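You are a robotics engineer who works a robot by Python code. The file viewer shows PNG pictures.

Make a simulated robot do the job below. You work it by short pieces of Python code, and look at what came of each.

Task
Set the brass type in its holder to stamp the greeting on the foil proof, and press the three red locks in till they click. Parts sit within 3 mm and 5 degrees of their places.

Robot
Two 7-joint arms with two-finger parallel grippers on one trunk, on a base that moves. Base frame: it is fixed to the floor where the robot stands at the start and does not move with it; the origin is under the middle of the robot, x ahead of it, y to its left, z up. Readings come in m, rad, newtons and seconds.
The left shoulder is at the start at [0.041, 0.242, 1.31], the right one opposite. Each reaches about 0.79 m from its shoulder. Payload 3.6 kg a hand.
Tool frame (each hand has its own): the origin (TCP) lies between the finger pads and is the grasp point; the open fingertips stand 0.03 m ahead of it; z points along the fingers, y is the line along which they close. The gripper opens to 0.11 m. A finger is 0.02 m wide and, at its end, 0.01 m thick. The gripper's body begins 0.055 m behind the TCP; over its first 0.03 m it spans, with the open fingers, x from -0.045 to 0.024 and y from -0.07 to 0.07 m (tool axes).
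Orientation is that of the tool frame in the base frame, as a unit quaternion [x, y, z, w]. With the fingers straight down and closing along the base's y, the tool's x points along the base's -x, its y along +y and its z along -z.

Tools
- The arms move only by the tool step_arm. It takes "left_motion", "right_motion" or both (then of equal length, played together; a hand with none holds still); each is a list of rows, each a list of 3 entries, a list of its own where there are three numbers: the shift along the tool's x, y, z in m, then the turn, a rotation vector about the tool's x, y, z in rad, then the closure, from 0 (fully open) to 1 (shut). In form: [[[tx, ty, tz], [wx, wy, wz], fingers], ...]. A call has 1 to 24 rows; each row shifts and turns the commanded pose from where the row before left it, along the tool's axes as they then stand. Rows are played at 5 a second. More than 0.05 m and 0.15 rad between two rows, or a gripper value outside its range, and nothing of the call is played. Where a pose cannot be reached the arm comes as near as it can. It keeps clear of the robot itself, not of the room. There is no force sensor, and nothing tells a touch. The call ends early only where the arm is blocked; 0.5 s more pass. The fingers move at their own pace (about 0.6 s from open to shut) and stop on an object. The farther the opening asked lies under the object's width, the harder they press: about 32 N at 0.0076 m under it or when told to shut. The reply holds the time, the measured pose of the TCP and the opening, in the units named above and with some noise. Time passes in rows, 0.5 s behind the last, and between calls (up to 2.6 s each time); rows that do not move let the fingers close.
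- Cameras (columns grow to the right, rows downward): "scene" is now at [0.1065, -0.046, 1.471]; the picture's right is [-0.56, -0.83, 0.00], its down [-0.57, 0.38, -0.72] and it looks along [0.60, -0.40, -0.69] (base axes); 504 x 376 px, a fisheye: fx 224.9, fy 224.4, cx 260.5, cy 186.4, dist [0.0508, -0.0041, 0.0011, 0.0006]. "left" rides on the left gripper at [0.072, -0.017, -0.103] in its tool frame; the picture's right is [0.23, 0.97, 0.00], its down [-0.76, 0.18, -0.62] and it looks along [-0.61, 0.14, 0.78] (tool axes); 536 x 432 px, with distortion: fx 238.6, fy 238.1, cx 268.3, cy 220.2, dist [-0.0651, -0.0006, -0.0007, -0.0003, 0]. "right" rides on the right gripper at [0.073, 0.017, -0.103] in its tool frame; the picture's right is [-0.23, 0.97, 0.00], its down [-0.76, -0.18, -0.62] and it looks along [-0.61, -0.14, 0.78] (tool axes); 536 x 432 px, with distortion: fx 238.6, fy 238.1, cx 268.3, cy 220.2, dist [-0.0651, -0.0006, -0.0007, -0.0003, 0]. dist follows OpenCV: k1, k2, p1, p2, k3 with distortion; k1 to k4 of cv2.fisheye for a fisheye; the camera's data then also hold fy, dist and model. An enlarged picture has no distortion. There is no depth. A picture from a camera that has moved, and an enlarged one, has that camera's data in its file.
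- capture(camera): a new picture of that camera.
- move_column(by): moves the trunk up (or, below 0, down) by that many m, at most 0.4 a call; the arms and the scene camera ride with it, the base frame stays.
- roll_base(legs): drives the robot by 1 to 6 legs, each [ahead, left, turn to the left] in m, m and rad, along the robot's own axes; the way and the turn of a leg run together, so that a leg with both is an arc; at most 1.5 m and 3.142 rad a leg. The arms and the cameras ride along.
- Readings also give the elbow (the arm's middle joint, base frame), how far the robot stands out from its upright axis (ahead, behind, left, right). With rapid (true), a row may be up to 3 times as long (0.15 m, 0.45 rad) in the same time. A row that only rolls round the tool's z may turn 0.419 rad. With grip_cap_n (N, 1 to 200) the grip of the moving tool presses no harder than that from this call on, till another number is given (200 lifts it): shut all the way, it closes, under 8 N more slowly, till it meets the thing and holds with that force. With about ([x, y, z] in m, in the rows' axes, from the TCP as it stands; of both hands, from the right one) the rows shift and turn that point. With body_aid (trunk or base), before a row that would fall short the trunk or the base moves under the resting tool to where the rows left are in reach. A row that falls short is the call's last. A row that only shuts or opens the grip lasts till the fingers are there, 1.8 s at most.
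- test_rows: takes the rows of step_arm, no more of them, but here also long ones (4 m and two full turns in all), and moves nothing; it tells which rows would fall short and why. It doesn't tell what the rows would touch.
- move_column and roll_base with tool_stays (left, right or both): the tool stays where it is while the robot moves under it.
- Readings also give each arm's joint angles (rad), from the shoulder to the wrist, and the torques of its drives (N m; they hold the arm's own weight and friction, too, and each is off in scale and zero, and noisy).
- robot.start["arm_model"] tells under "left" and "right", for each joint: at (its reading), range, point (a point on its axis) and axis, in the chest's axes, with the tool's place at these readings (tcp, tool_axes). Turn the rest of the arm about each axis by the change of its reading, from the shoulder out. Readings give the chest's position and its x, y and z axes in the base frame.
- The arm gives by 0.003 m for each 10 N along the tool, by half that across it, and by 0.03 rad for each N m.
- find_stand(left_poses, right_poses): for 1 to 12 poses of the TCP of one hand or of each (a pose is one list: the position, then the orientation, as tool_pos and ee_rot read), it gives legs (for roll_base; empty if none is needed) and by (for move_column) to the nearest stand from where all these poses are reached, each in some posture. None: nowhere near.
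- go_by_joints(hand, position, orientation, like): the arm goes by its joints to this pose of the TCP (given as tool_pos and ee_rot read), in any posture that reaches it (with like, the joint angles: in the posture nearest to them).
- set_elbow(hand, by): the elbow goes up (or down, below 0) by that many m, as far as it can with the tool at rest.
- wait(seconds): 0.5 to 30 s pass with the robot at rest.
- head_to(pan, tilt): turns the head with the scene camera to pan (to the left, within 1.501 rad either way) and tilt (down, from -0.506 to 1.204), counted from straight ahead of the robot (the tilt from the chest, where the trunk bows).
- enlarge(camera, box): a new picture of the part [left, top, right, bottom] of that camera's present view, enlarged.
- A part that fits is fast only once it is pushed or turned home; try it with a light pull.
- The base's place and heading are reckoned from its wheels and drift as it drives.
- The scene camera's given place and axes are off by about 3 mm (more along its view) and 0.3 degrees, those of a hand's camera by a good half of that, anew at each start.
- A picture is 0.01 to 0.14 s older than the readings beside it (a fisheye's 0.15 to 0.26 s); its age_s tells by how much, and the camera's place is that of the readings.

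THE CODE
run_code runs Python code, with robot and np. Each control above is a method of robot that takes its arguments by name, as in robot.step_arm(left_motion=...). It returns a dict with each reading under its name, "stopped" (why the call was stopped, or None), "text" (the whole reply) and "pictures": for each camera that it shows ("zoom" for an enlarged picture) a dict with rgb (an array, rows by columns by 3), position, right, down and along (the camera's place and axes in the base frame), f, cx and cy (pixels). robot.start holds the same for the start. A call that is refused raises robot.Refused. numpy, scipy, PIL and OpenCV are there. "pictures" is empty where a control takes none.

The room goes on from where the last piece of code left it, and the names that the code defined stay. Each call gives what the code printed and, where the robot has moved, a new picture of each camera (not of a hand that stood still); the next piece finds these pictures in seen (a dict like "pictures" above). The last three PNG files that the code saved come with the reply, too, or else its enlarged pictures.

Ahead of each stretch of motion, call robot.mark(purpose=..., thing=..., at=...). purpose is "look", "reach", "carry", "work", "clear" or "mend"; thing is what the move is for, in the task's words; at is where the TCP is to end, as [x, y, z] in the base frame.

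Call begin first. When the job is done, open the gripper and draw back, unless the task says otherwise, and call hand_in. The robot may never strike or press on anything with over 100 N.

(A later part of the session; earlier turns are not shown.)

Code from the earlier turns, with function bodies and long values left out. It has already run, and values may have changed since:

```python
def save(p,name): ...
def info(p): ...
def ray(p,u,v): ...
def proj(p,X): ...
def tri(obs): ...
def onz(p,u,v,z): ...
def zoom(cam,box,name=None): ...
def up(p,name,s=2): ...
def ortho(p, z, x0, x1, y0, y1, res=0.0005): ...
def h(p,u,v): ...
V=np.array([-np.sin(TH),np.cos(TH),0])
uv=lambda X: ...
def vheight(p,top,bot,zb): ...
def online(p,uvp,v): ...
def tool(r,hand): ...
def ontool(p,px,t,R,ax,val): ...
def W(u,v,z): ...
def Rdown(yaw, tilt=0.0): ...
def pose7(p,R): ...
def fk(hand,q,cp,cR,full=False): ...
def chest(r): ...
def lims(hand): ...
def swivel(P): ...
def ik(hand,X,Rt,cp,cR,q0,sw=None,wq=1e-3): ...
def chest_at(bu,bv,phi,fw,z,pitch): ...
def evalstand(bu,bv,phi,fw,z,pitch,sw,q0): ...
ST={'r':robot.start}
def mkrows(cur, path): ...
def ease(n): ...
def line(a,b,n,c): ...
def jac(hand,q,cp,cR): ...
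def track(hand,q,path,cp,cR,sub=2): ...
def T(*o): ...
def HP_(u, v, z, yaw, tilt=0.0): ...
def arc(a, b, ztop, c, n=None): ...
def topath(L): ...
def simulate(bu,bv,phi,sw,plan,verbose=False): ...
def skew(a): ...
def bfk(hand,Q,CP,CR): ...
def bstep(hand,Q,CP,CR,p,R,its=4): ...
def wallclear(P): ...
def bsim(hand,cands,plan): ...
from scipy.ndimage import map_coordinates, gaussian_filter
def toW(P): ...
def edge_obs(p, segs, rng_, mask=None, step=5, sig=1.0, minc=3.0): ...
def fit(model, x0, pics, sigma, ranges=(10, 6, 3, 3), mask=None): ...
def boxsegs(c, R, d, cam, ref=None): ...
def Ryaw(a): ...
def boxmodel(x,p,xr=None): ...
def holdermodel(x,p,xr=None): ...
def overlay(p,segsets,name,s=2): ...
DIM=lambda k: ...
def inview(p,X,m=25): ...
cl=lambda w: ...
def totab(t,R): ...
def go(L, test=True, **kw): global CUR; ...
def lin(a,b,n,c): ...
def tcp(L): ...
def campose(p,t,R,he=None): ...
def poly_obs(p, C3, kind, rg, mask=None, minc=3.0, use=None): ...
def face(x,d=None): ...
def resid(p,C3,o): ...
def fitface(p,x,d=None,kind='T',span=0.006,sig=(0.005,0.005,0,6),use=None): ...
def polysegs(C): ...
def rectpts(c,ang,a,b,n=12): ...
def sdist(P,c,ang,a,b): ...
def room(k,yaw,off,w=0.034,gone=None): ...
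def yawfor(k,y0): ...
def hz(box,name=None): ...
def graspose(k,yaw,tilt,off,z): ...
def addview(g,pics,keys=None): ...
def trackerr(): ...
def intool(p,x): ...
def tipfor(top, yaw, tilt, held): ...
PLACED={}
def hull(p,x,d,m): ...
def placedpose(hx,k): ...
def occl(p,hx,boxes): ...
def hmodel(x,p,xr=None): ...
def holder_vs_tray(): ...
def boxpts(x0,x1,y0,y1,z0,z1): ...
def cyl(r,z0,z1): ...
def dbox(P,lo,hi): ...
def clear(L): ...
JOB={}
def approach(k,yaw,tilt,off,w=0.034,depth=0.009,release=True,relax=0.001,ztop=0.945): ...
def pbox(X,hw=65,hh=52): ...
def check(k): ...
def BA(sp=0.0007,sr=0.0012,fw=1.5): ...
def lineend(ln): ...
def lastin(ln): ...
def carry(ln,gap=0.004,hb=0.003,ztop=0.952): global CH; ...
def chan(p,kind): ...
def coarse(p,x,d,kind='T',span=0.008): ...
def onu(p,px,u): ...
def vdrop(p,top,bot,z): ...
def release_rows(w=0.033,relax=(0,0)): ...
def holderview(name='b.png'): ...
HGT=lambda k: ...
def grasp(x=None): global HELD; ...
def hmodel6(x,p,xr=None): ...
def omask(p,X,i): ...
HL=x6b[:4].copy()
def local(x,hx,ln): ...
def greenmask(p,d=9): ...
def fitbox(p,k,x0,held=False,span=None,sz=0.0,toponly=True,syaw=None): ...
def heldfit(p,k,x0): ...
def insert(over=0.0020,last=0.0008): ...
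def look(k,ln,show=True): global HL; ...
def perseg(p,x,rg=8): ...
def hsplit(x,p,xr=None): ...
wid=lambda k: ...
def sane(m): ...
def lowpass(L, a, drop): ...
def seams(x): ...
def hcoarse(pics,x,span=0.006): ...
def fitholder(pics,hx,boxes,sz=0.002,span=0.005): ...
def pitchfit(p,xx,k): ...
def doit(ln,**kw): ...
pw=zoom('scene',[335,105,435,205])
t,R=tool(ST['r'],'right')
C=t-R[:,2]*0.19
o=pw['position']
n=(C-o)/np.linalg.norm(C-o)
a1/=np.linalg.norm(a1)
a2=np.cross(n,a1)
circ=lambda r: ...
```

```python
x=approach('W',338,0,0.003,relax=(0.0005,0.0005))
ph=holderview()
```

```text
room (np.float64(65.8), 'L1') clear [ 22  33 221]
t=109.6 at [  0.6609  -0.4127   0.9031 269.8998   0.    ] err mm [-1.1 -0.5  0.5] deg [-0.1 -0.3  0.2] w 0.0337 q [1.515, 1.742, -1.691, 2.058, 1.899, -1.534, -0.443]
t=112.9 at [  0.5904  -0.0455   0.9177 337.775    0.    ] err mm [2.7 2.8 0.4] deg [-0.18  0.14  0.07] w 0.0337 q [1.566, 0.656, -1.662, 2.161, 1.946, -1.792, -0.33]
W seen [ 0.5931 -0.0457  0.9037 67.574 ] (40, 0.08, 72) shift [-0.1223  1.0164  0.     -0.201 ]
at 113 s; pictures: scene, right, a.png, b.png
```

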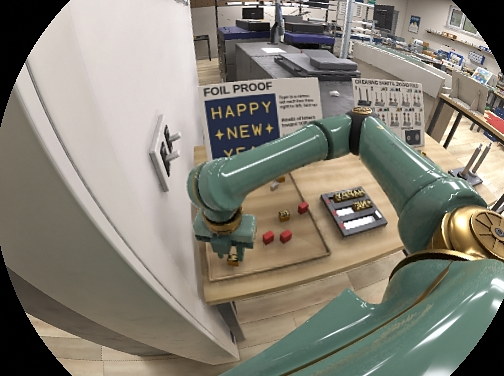

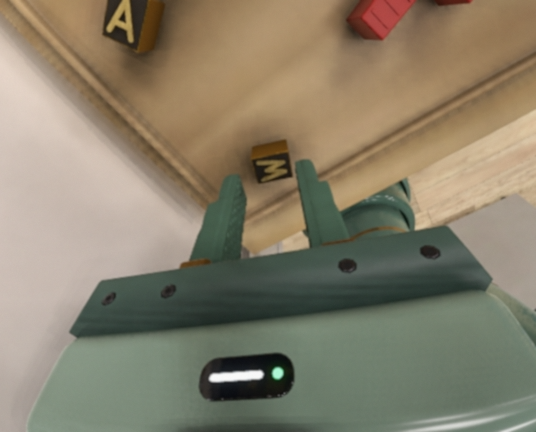

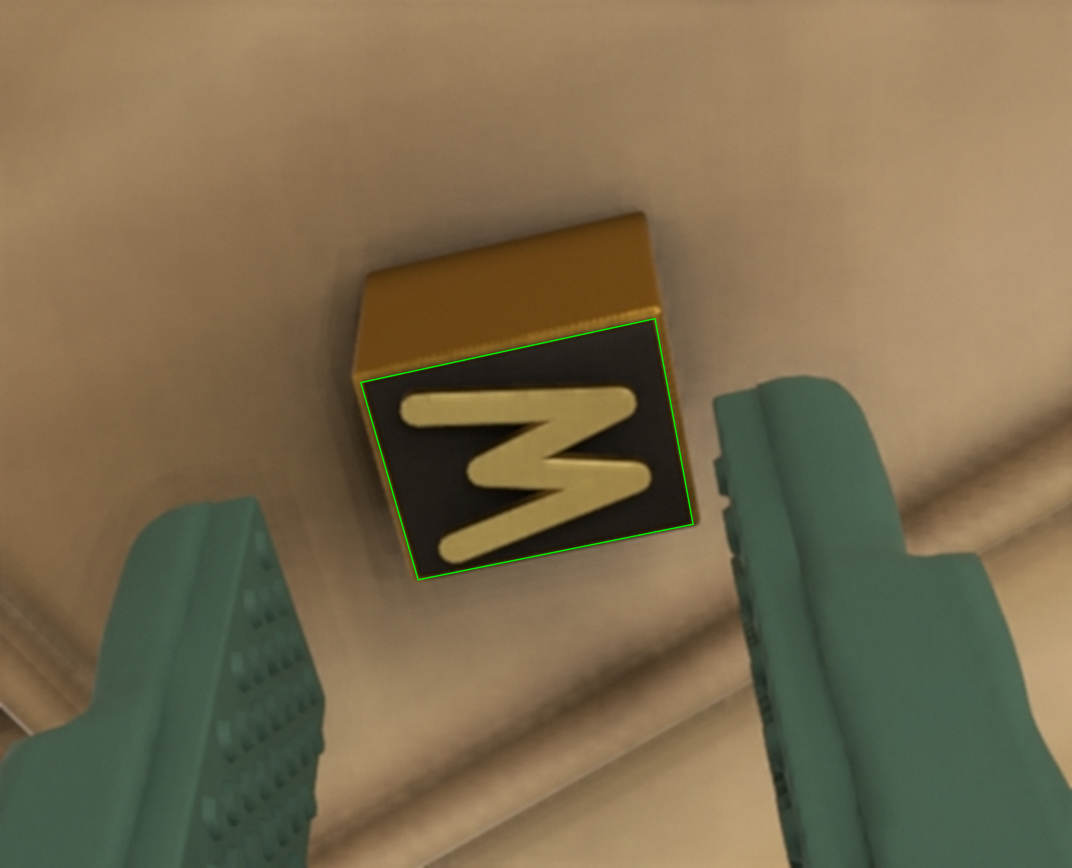

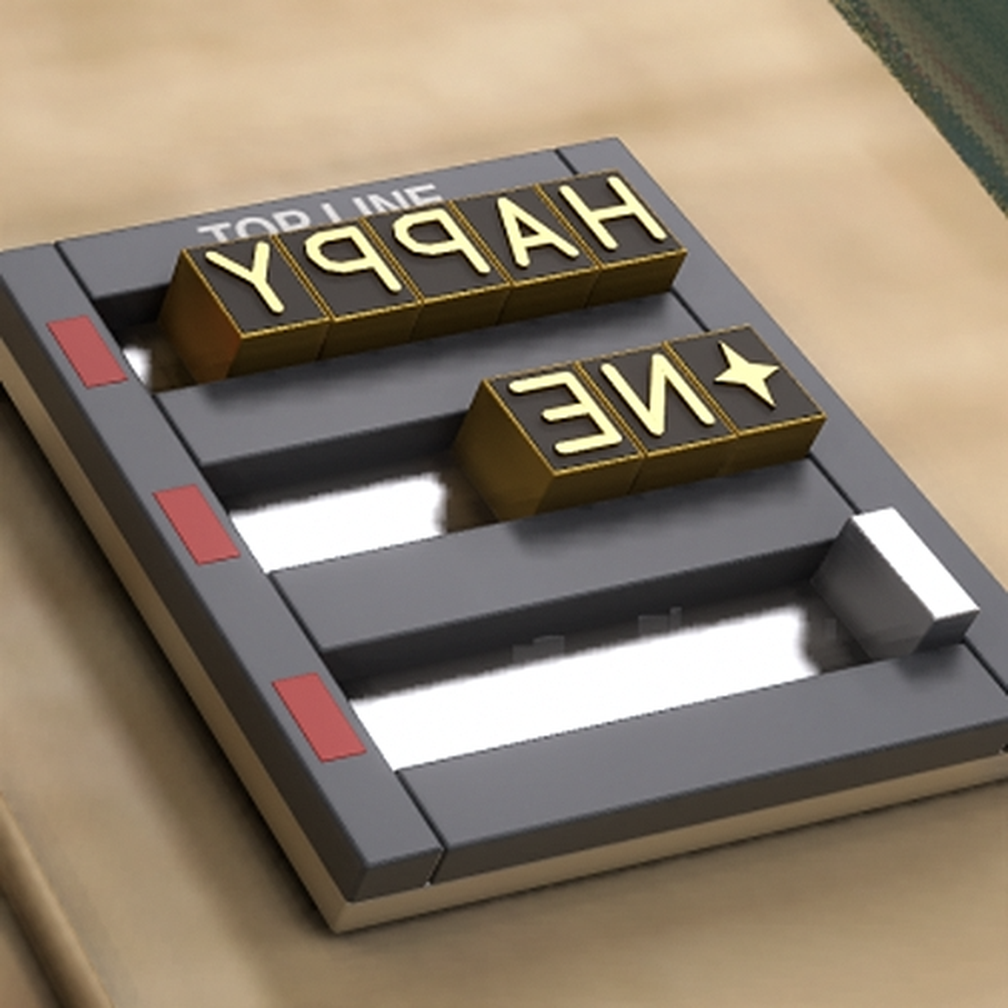

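```python
err=trackerr(); JOB['x']=JOB['x']-np.r_[err[:2]*0.2,0,0]
m=doit(1)
```

```text
t=114.6 at [  0.5885  -0.0465   0.8944 337.574    0.    ] err mm [0.3 2.  2.1] deg [-0.08  0.14  0.07] w 0.0251 q [1.508, 0.653, -1.677, 2.15, 1.868, -1.766, -0.339]
held [ 3.6117  0.1253 22.5803] (37, 0.05, None) z by size 0.9039
t=117.8 at [  0.661   -0.3859   0.9185 270.       0.    ] err mm [-2.1  1.2  0.5] deg [-0.2   0.09  0.07] w 0.0251 q [1.573, 1.705, -1.688, 2.112, 1.939, -1.613, -0.323]
piece (37, 0.03, None) slip [-0.6 -0.1  1.1] holder [ 0.6592 -0.4058  0.8989  0.1287] (343, 406, 0.27)
  before it: E1 across -0.09 along 49.62 (noted 50.20) yaw -0.0 (40, 0.28, 47)
  across -0.24 along 76.51 (aim 70.20) bottom above rails 4.18 yaw -0.28 torques [5.3, 2.51, 6.27, 0.83, -0.13, 0.06, -0.04]
  CH error [ 0.2 -1.8 -0.2]
t=119.1 at [  0.6612  -0.393    0.9035 270.2837   0.    ] err mm [-0.9  3.4  0.3] deg [-0.48  0.34  0.12] w 0.0251 q [1.548, 1.705, -1.716, 2.087, 1.897, -1.548, -0.372]
piece (38, 0.06, None) slip [-0.5 -0.1  0.9] holder [ 0.66   -0.4049  0.8982  0.0287] (331, 384, 0.27)
  before it: E1 across -0.06 along 49.36 (noted 50.20) yaw -0.0 (40, 0.27, 51)
  across 0.23 along 70.54 (aim 70.20) bottom above rails -10.13 yaw -0.23 torques [4.15, 3.69, 5.32, -1.39, -0.8, -0.89, -0.05]
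at 119 s; pictures: scene, right, c.png, b.png, a.png
```

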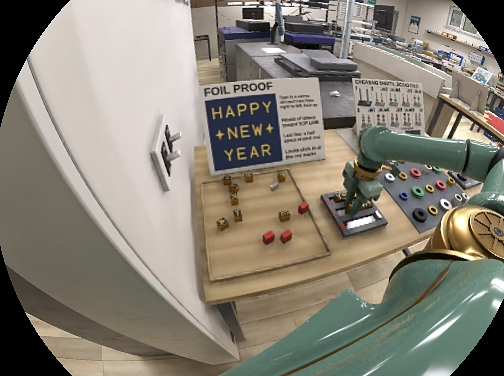

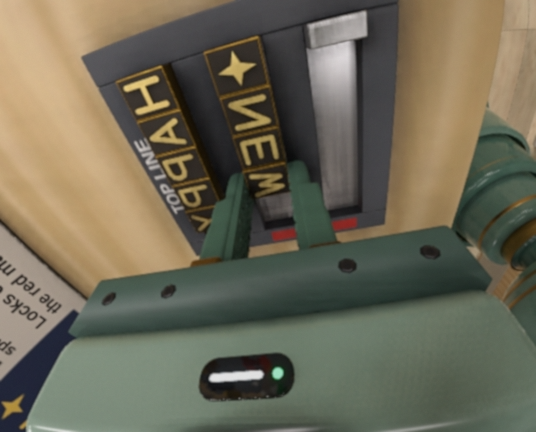

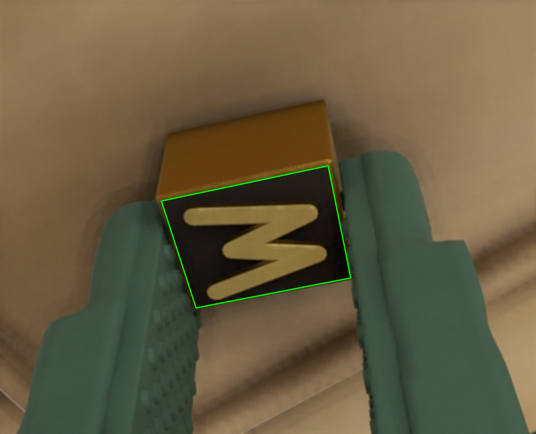

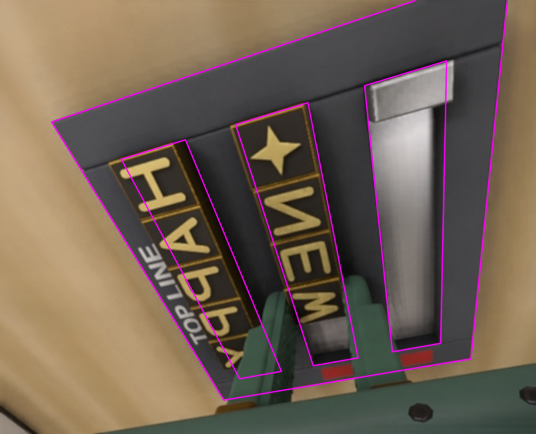

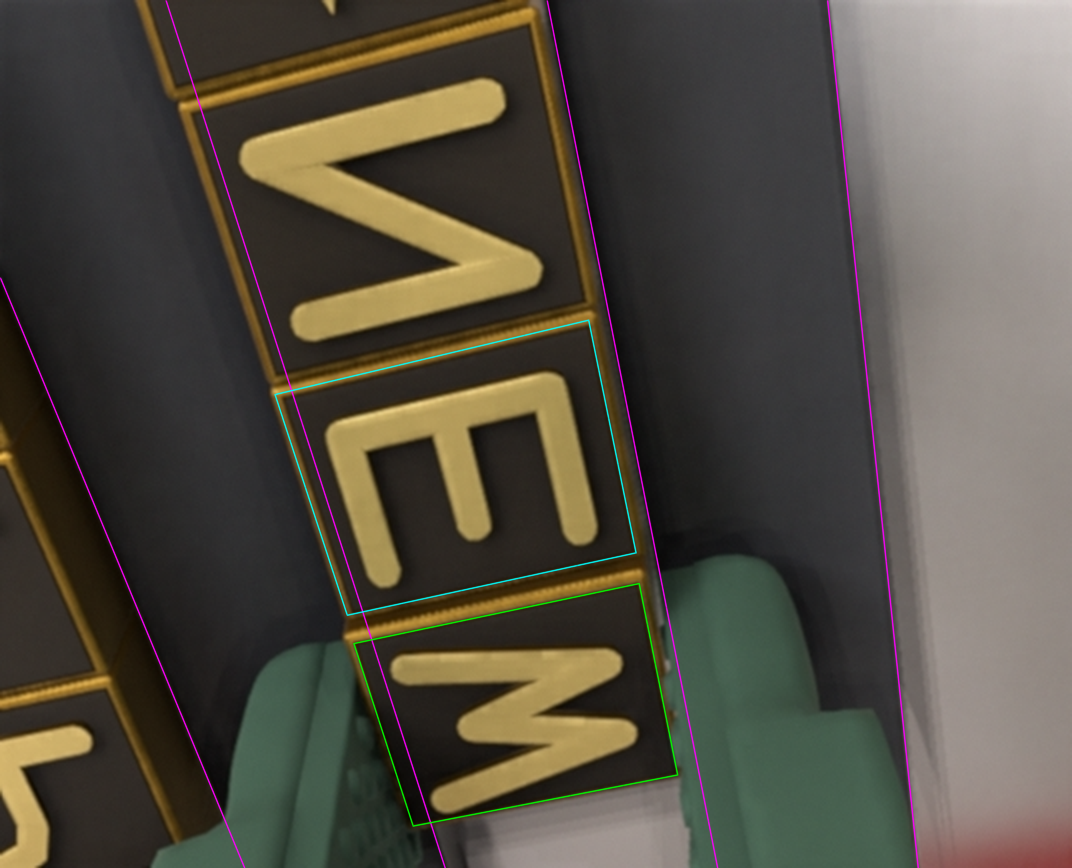

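```python
PLACED['W']=(1,0.0702)
x=approach('S1',165,0,0.003,relax=(0.001,0.0005))
ph=holderview()
```

```text
room (np.float64(14.2), 'Y1') clear [49 52 41]
t=119.8 at [  0.6612  -0.392    0.904  270.2837   0.    ] err mm [-1.   1.4  0.2] deg [-0.48 -0.09 -0.07] w 0.0339 q [1.546, 1.702, -1.712, 2.086, 1.897, -1.56, -0.363]
t=123.6 at [  0.8738  -0.072    0.9177 165.4351   0.    ] err mm [-1.  -1.8 -0.2] deg [-0.22 -0.19 -0.31] w 0.0339 q [1.641, 0.433, -1.733, 0.892, 2.154, -1.667, 1.56]
S1 seen [ 0.8715 -0.0737  0.9037 74.7331] (40, 0.1, 51) shift [ 0.5509 -2.5361  0.     -0.7019]
at 124 s; pictures: scene, right, a.png, b.png
```

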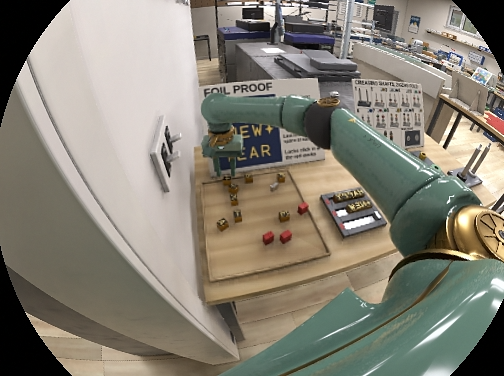

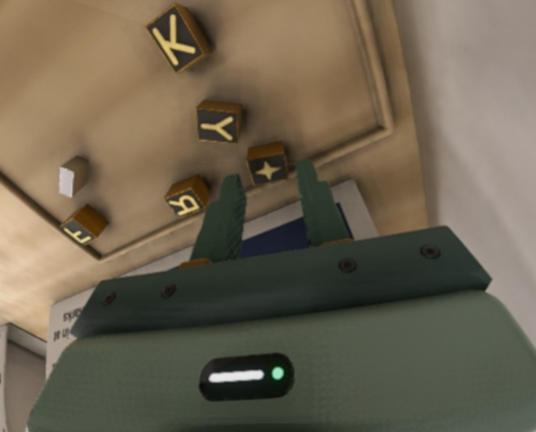

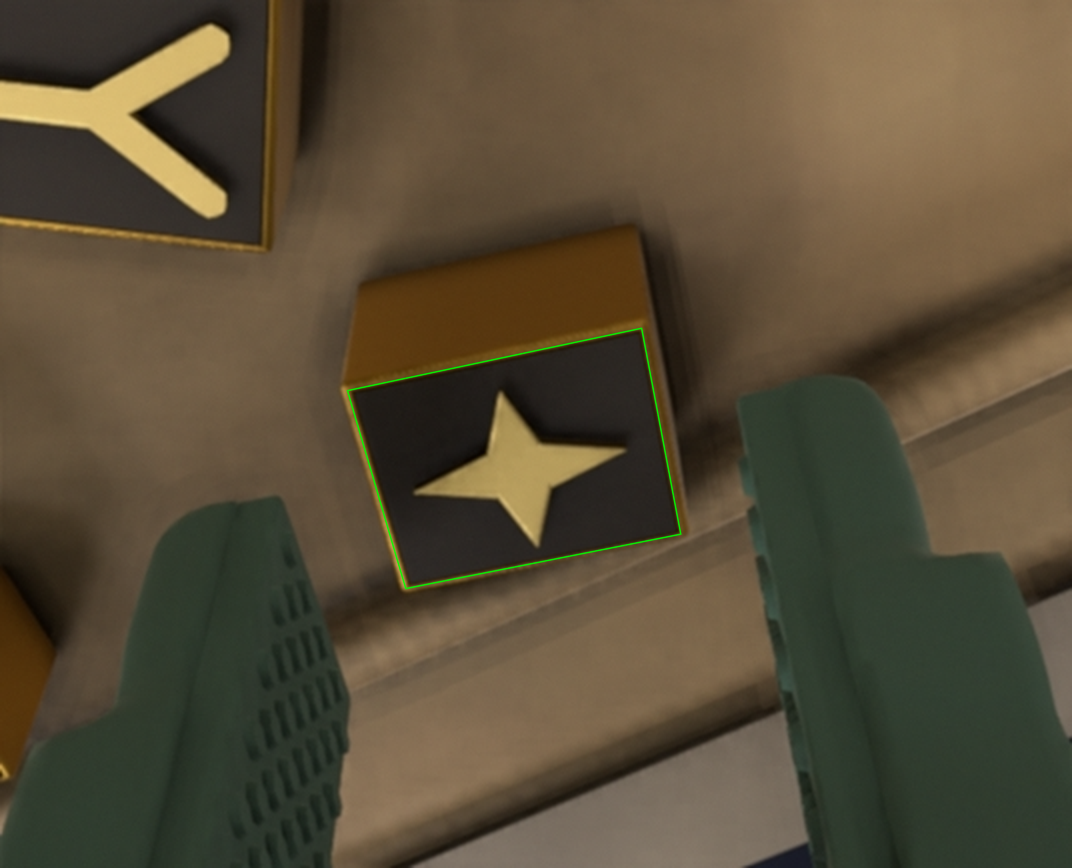

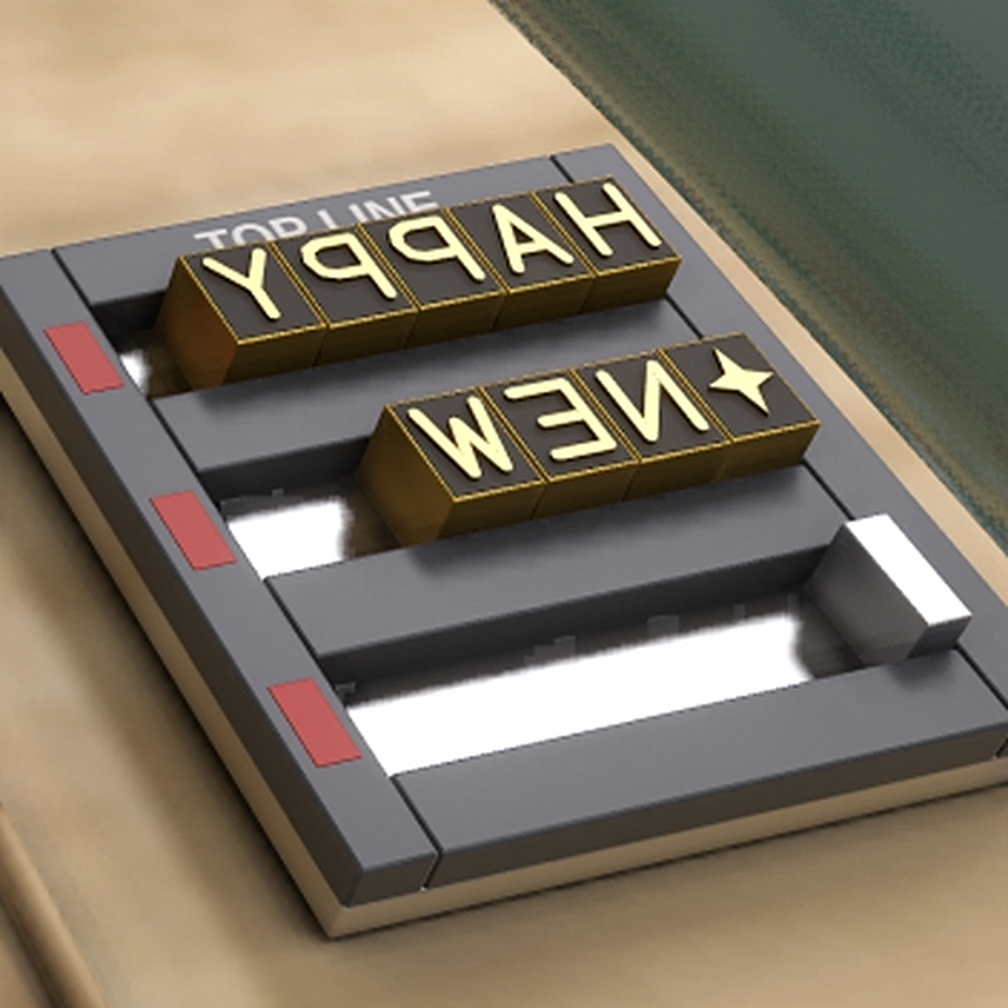

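```python
m=doit(1,over=0.0028,last=0.001)
```

```text
t=125.2 at [  0.8749  -0.0736   0.8948 164.7331   0.    ] err mm [-0.3 -0.1  0.2] deg [-0.24 -0.14 -0.08] w 0.0250 q [1.597, 0.415, -1.73, 0.85, 2.122, -1.625, 1.538]
held [ 2.4299  0.0175 22.0575] (38, 0.02, None) z by size 0.9029
t=129.3 at [  0.661   -0.3682   0.9178 270.       0.    ] err mm [-1.5  0.4 -1. ] deg [-0.36 -0.    0.  ] w 0.0250 q [1.513, 1.662, -1.649, 2.129, 1.918, -1.6, -0.258]
piece (36, 0.02, None) slip [-0.3  0.   0.5] holder [ 0.6598 -0.4055  0.8985  0.2752] (333, 351, 0.24)
  before it: W across -0.58 along 69.87 (noted 70.20) yaw -0.1 (40, 0.26, 45)
  across -0.20 along 93.99 (aim 90.20) bottom above rails 3.50 yaw -0.51 torques [5.61, 2.72, 5.9, 0.94, -0.09, 0.05, -0.06]
  CH error [0.2 0.7 0.5]
t=130.6 at [  0.6612  -0.373    0.9035 270.5133   0.    ] err mm [-0.6  2.4  0.6] deg [-0.46  0.09  0.07] w 0.0250 q [1.491, 1.656, -1.67, 2.11, 1.881, -1.545, -0.302]
piece (37, 0.01, None) slip [-0.3  0.   0.5] holder [ 0.6607 -0.4049  0.8985  0.1153] (323, 360, 0.27)
  before it: W across -0.60 along 69.62 (noted 70.20) yaw 0.1 (40, 0.22, 46)
  across -0.07 along 90.51 (aim 90.20) bottom above rails -9.32 yaw 0.10 torques [5.15, 3.94, 5.54, -0.61, -0.53, -0.75, -0.01]
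at 131 s; pictures: scene, right, c.png, b.png, a.png
```

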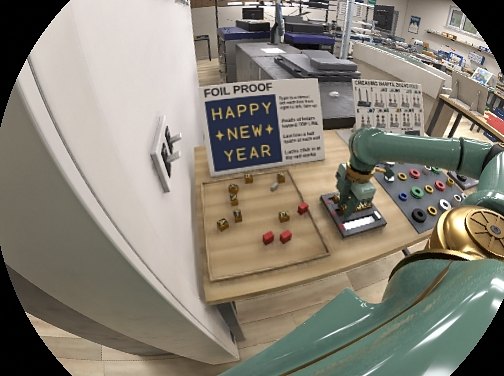

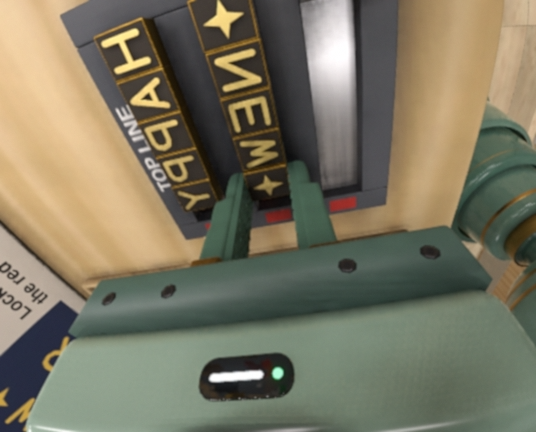

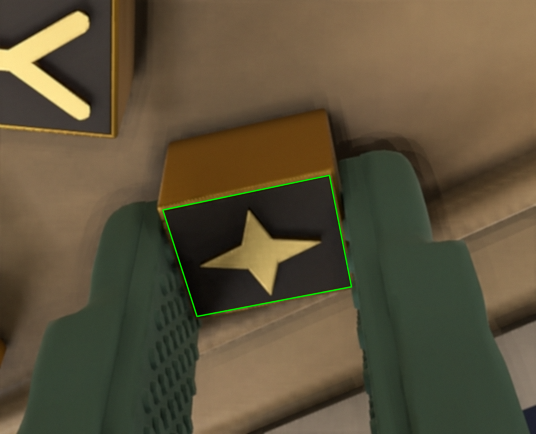

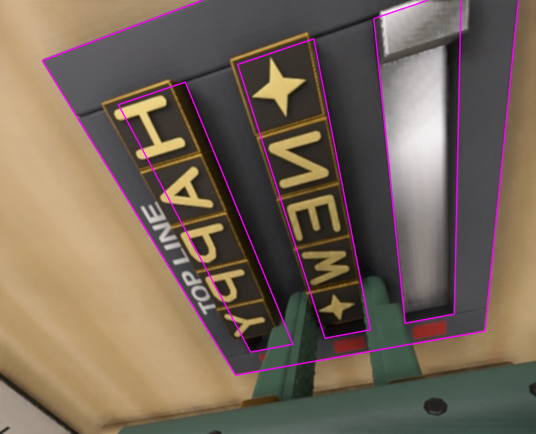

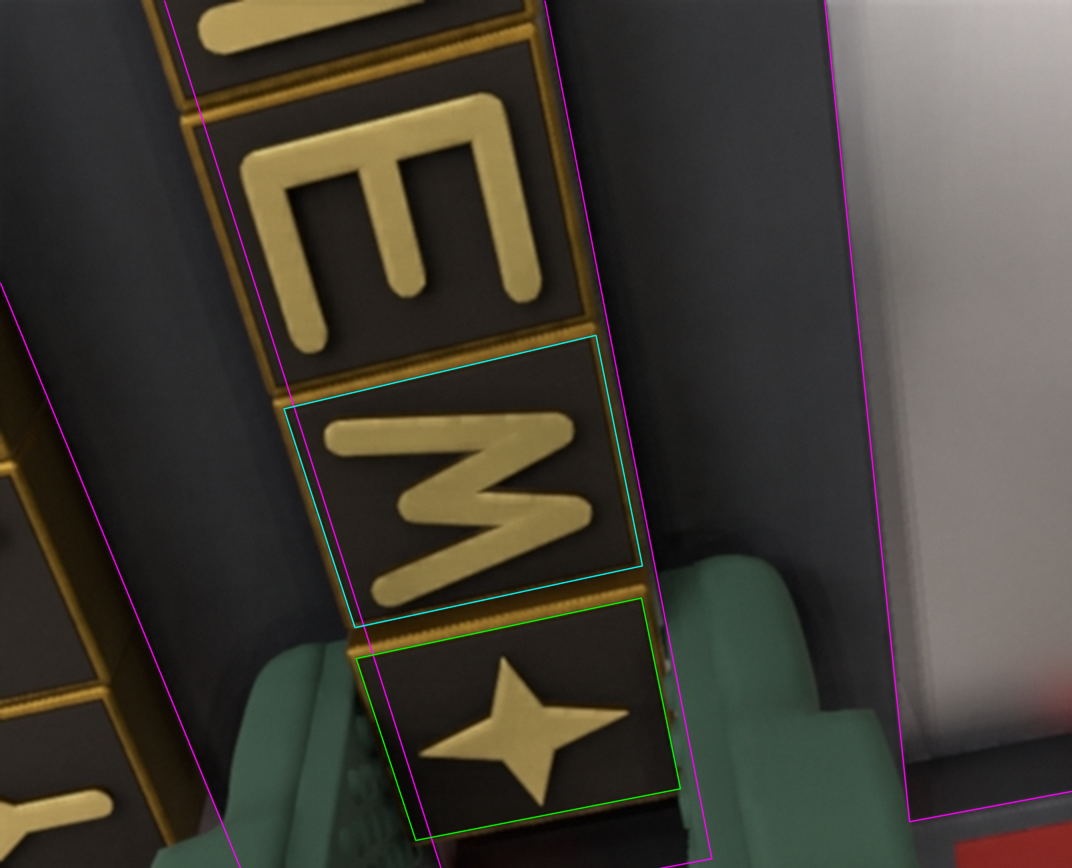

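```python
PLACED['S1']=(1,0.0902)
x=approach('Y1',326,0,0.003,relax=(0.0008,0.0))
ph=holderview()
```

```text
room (np.float64(13.2), 'K') clear [62 79 74]
t=131.2 at [  0.6612  -0.3722   0.9035 270.5133   0.    ] err mm [-1.4  0.2  0.6] deg [-0.55  0.25  0.05] w 0.0339 q [1.487, 1.656, -1.674, 2.107, 1.876, -1.539, -0.305]
t=134.4 at [  0.8292  -0.0834   0.9177 326.409    0.    ] err mm [ 0.9 -0.9  0.5] deg [-0.31 -0.09 -0.21] w 0.0339 q [1.56, 0.593, -1.566, 1.241, 2.033, -1.772, -1.004]
Y1 seen [ 0.8308 -0.0863  0.9037 55.7667] (40, 0.03, 66) shift [-0.8494 -1.2518  0.     -0.6423]
at 134 s; pictures: scene, right, a.png, b.png
```

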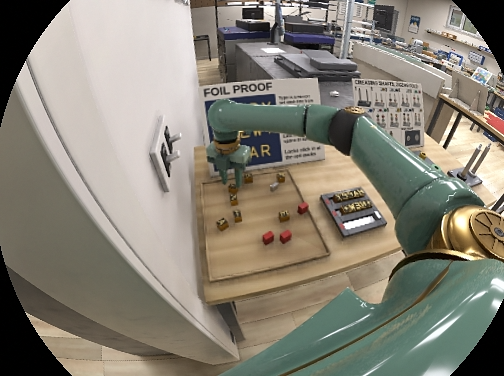

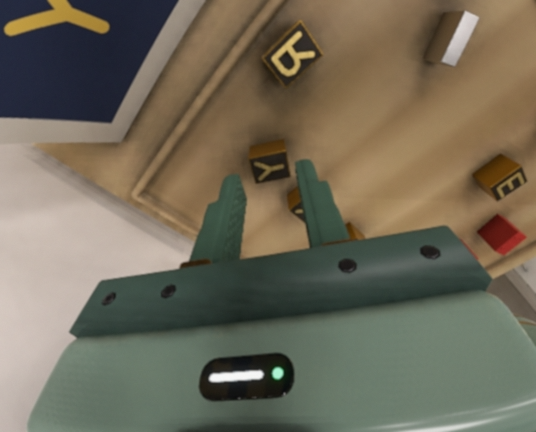

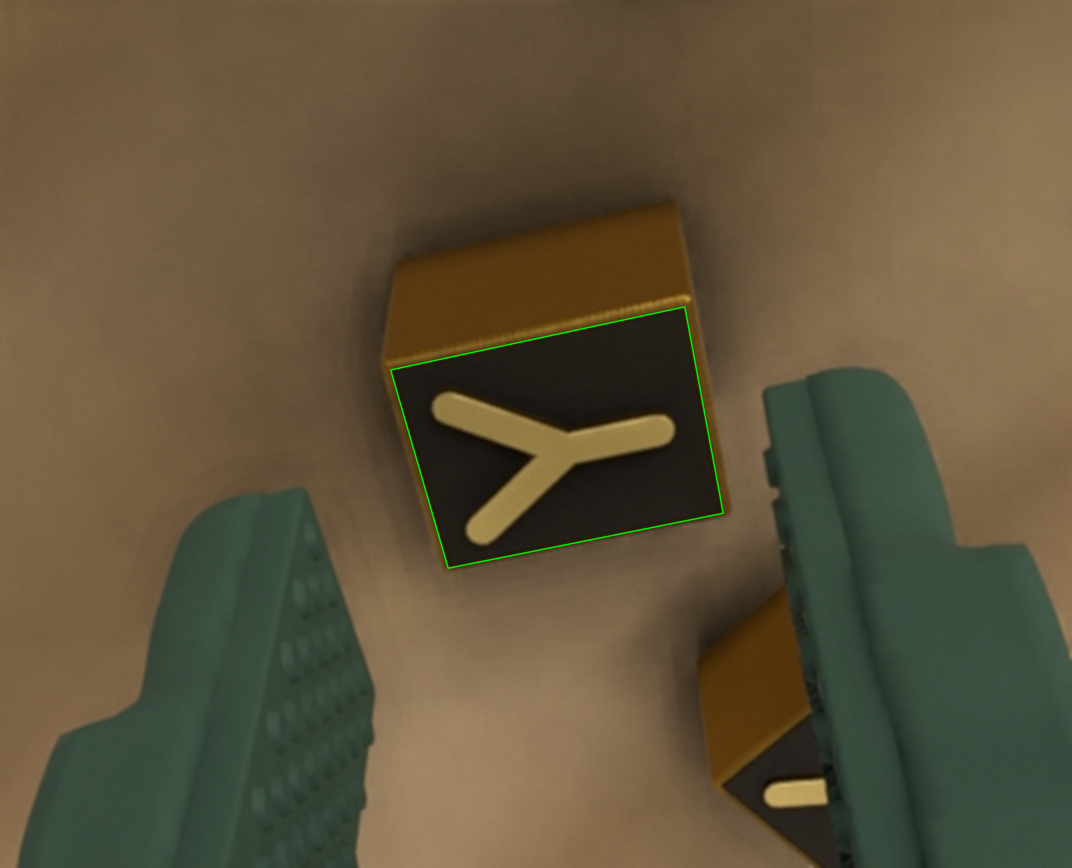

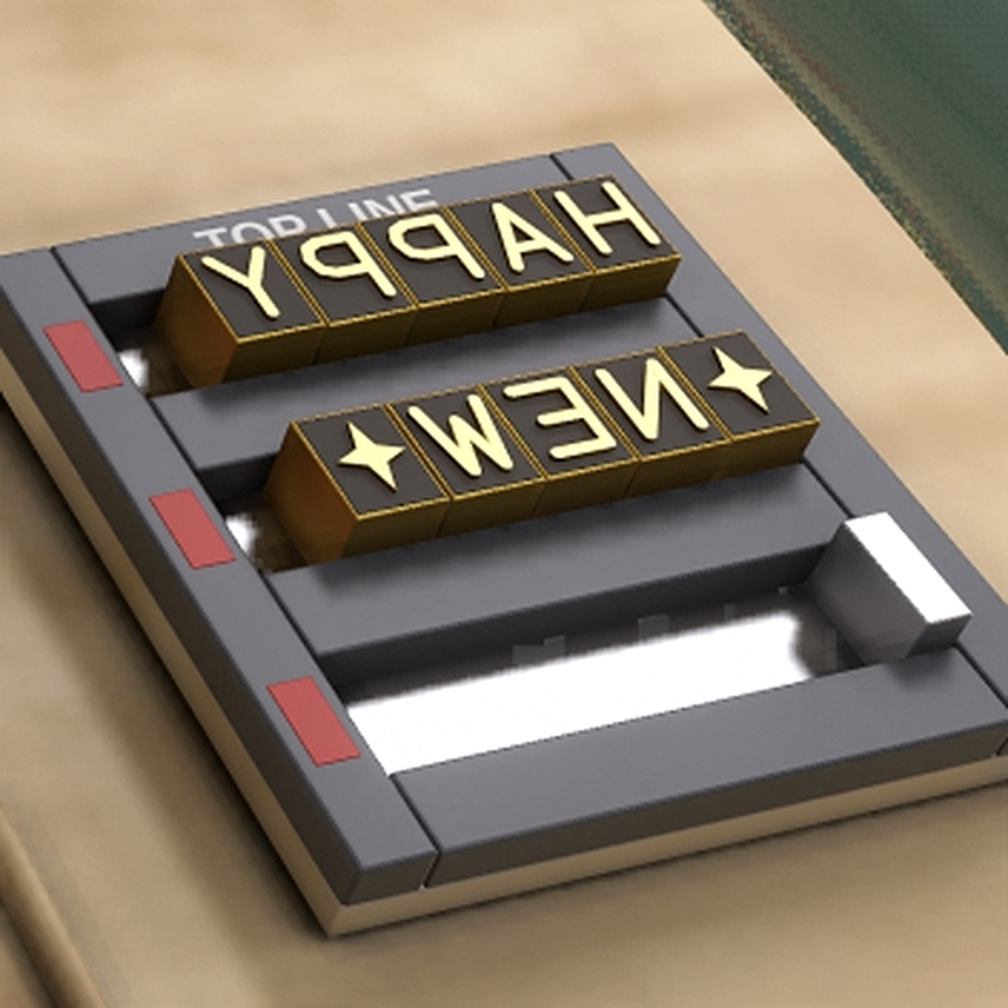

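```python
if grasp(): m=carry(2,gap=0.0045,hb=0.004,ztop=0.955)
```

```text
t=136.3 at [  0.8279  -0.0842   0.8944 325.7667   0.    ] err mm [1.6 0.4 0.8] deg [-0.28  0.05  0.1 ] w 0.0247 q [1.515, 0.588, -1.56, 1.227, 1.984, -1.723, -1.021]
held [ 2.8127  0.1558 22.1266] (37, 0.05, None) z by size 0.9031
t=140.0 at [  0.6153  -0.4374   0.9182 270.       0.    ] err mm [-2.1  0.3  1.1] deg [-0.04  0.16 -0.02] w 0.0247 q [1.648, 1.936, -1.78, 2.176, 1.92, -1.611, -0.49]
piece (35, 0.05, None) slip [-0.5 -0.1  0.7] holder [ 0.66   -0.4048  0.9005 -0.1282] (153, 190, 0.35)
  across -0.76 along 23.62 (aim 20.20) bottom above rails 3.70 yaw 0.12 torques [2.18, 1.31, 6.31, 0.89, 0.0, -0.08, 0.01]
  CH error [0.8 1.1 0.3]
at 140 s; pictures: scene, right, c.png, b.png, a.png
```

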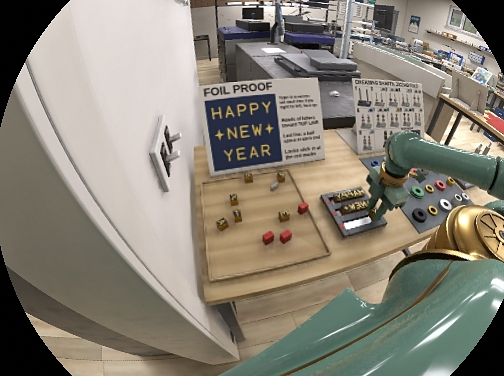

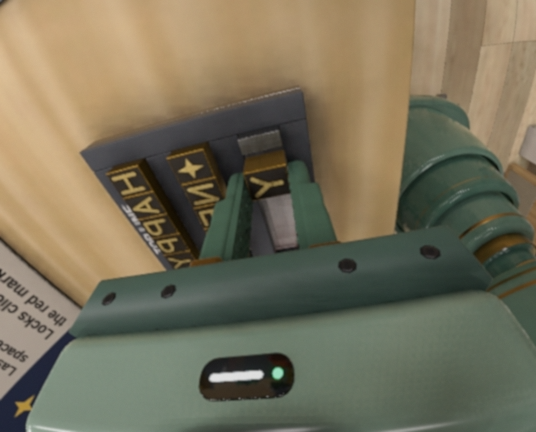

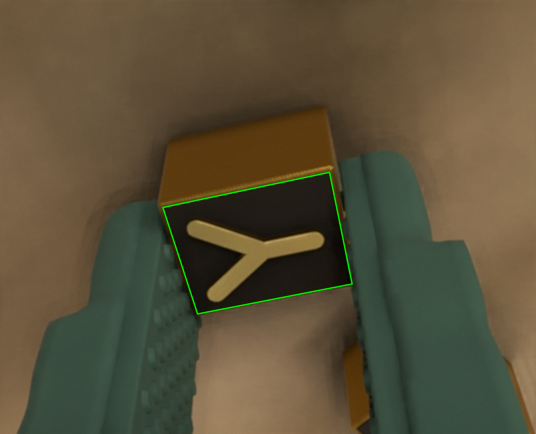

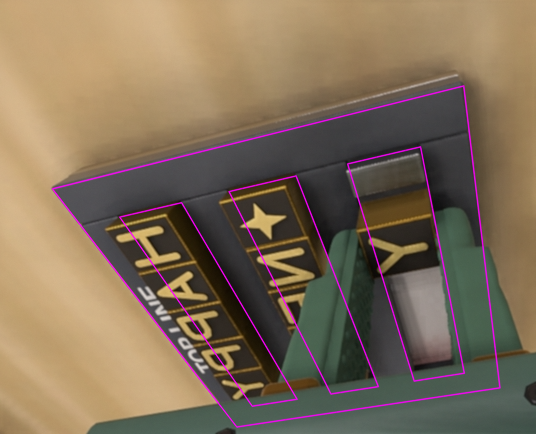

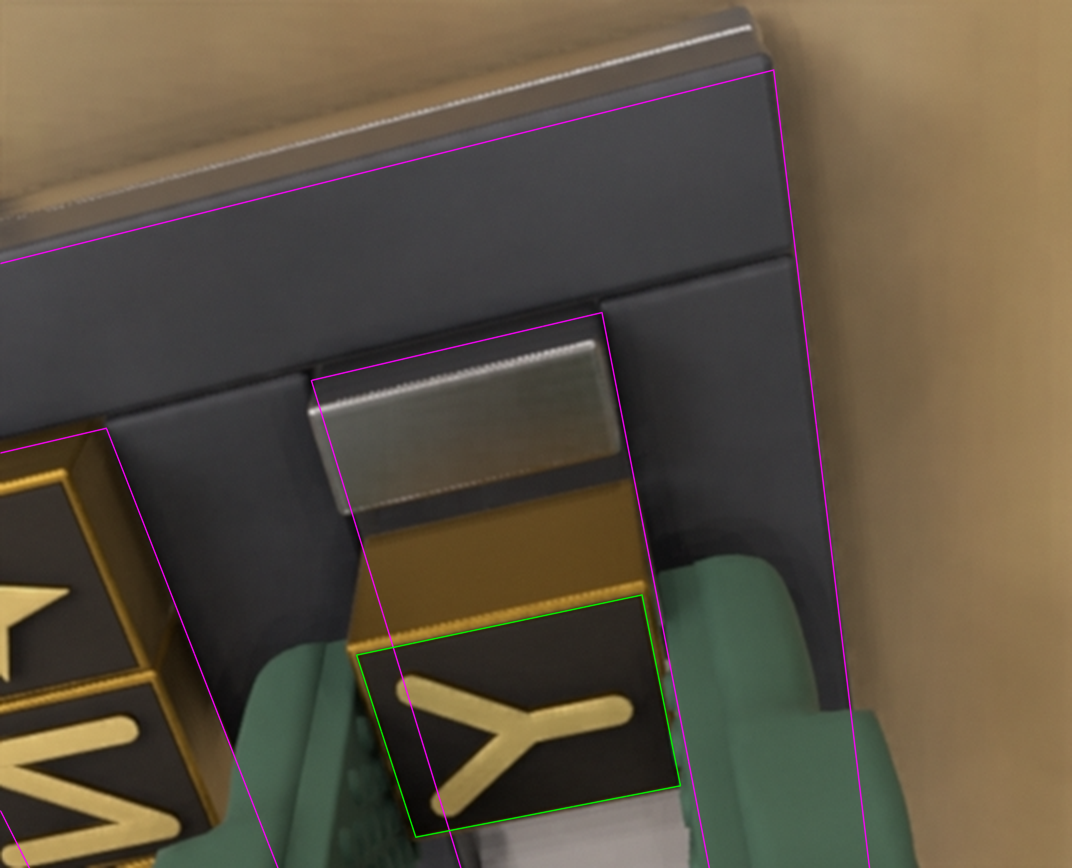

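```python
JOB['m']['du']-=0.0002; JOB['m']['s']+=0.0006; JOB['m']['hb']+=0.0004
m=insert()
```

```text
t=141.5 at [  0.6163  -0.4422   0.9033 269.8816   0.    ] err mm [-1.8  2.3  0.1] deg [-0.24  0.46 -0.22] w 0.0247 q [1.639, 1.922, -1.822, 2.143, 1.881, -1.548, -0.527]
piece (35, 0.07, None) slip [-0.4 -0.   0.4] holder [ 0.6601 -0.407   0.8986 -0.2337] (116, 142, 0.27)
  across 0.31 along 22.82 (aim 20.20) bottom above rails -10.14 yaw -0.10 torques [2.24, 1.32, 6.41, -1.18, -0.92, -0.34, 0.03]
at 142 s; pictures: scene, right, b.png, a.png
```

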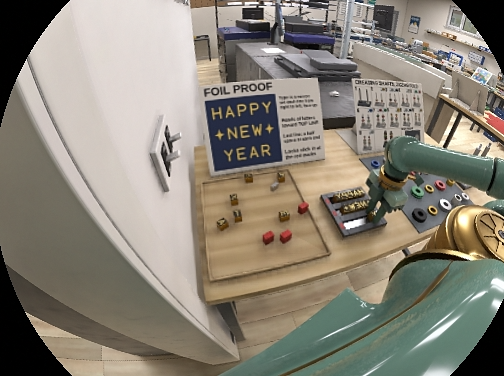

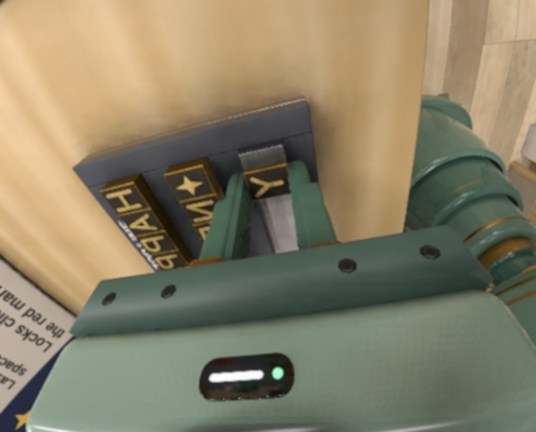

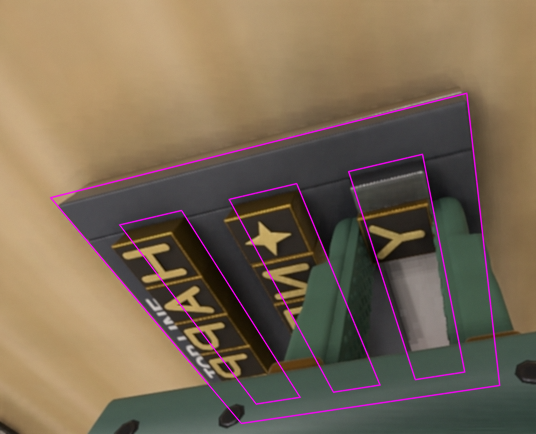

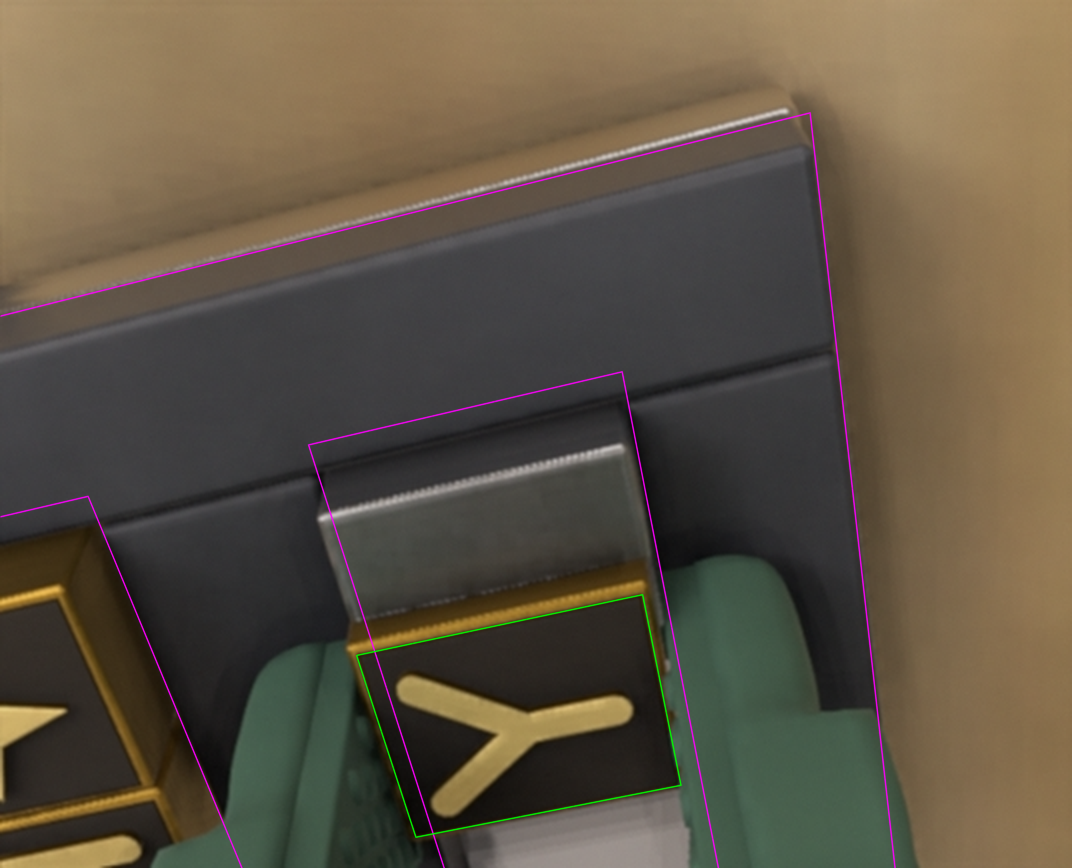

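```python
def hsplit(x,p,xr=None):
    S=hmodel(x,p); out=[]
    for i,(a,b) in enumerate(S):
        if i==12: continue
        n=9 if i in(13,15) else 3 if i in(1,3,5,7,9,11) else 1
        out+=[(a+(b-a)*j/n,a+(b-a)*(j+1)/n) for j in range(n)]
    return np.array(out)
def seamshift(pics,x,span=0.0035):
    S=seams(x); ts=np.linspace(0.1,0.9,14)[:,None,None]; P=(S[:,0]+ts*(S[:,1]-S[:,0])).reshape(-1,3); D=np.arange(-span,span,0.00005); sc=0
    for p in pics:
        gr=np.sqrt(p['rgb'].astype(float)*255).mean(2); Dk=np.clip(gaussian_filter(gr,3)-gaussian_filter(gr,0.8),0,8)*(1-p['occ'])
        q=proj(p,(P[None]+D[:,None,None]*V).reshape(-1,3)); sc=sc+map_coordinates(Dk,[q[:,1],q[:,0]],order=1).reshape(len(D),-1).sum(1)
    return D[np.argmax(sc)],sc.max()
def fitholder(pics,hx,boxes,sz=0.002,span=0.005):
    x=np.array([0.6605,-0.4050,0.8990,0.03]) if sz else np.array(hx[:4],float)
    for p in pics: p['occ']=occl(p,x,boxes)
    x=hcoarse(pics,x,0.003)
    for rg in ((7,4),(3,2.5)):
        x,e=fit(hsplit,x,pics,[.003,0,sz,0.015],ranges=rg,mask=omask)
        d,sc=seamshift(pics,x); x[1]+=d
    return x,e+(round(d*1e3,2),int(sc))
m=look('Y1',2)
PLACED['Y1']=(2,0.0202)
overlay(JOB['pa'],[(hmodel(HL,JOB['pa']),(255,0,255))],'c.png')
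if abs(m['s']-0.0202)<0.0015:
    x=approach('E2',363,0,0.003,relax=(0.0008,0.0005)); ph=holderview()
```

```text
piece (35, 0.07, None) slip [-0.4 -0.   0.4] holder [ 0.6599 -0.4046  0.8986  0.0158] (116, 0.28, np.float64(0.0), 513)
  across 0.37 along 20.59 (aim 20.20) bottom above rails -10.07 yaw -0.36 torques [2.24, 1.32, 6.41, -1.18, -0.92, -0.34, 0.03]
room (np.float64(19.5), 'L3') clear [181 162 187]
t=142.4 at [  0.6163  -0.4414   0.9038 269.8816   0.    ] err mm [-0.9  1.  -0.5] deg [-0.24  0.14 -0.18] w 0.0335 q [1.635, 1.92, -1.819, 2.147, 1.876, -1.55, -0.518]
t=146.1 at [  0.6894  -0.2014   0.9177 362.8664   0.    ] err mm [0.1 0.7 0.9] deg [-0.32  0.1  -0.12] w 0.0335 q [1.573, 1.148, -1.66, 2.063, 1.948, -1.703, -1.396]
E2 seen [  0.6907  -0.2024   0.9037 -87.4937] (40, 0.08, 66) shift [-1.6711 -1.1615  0.     -0.3601]
at 146 s; pictures: scene, right, c.png, a.png, b.png
```

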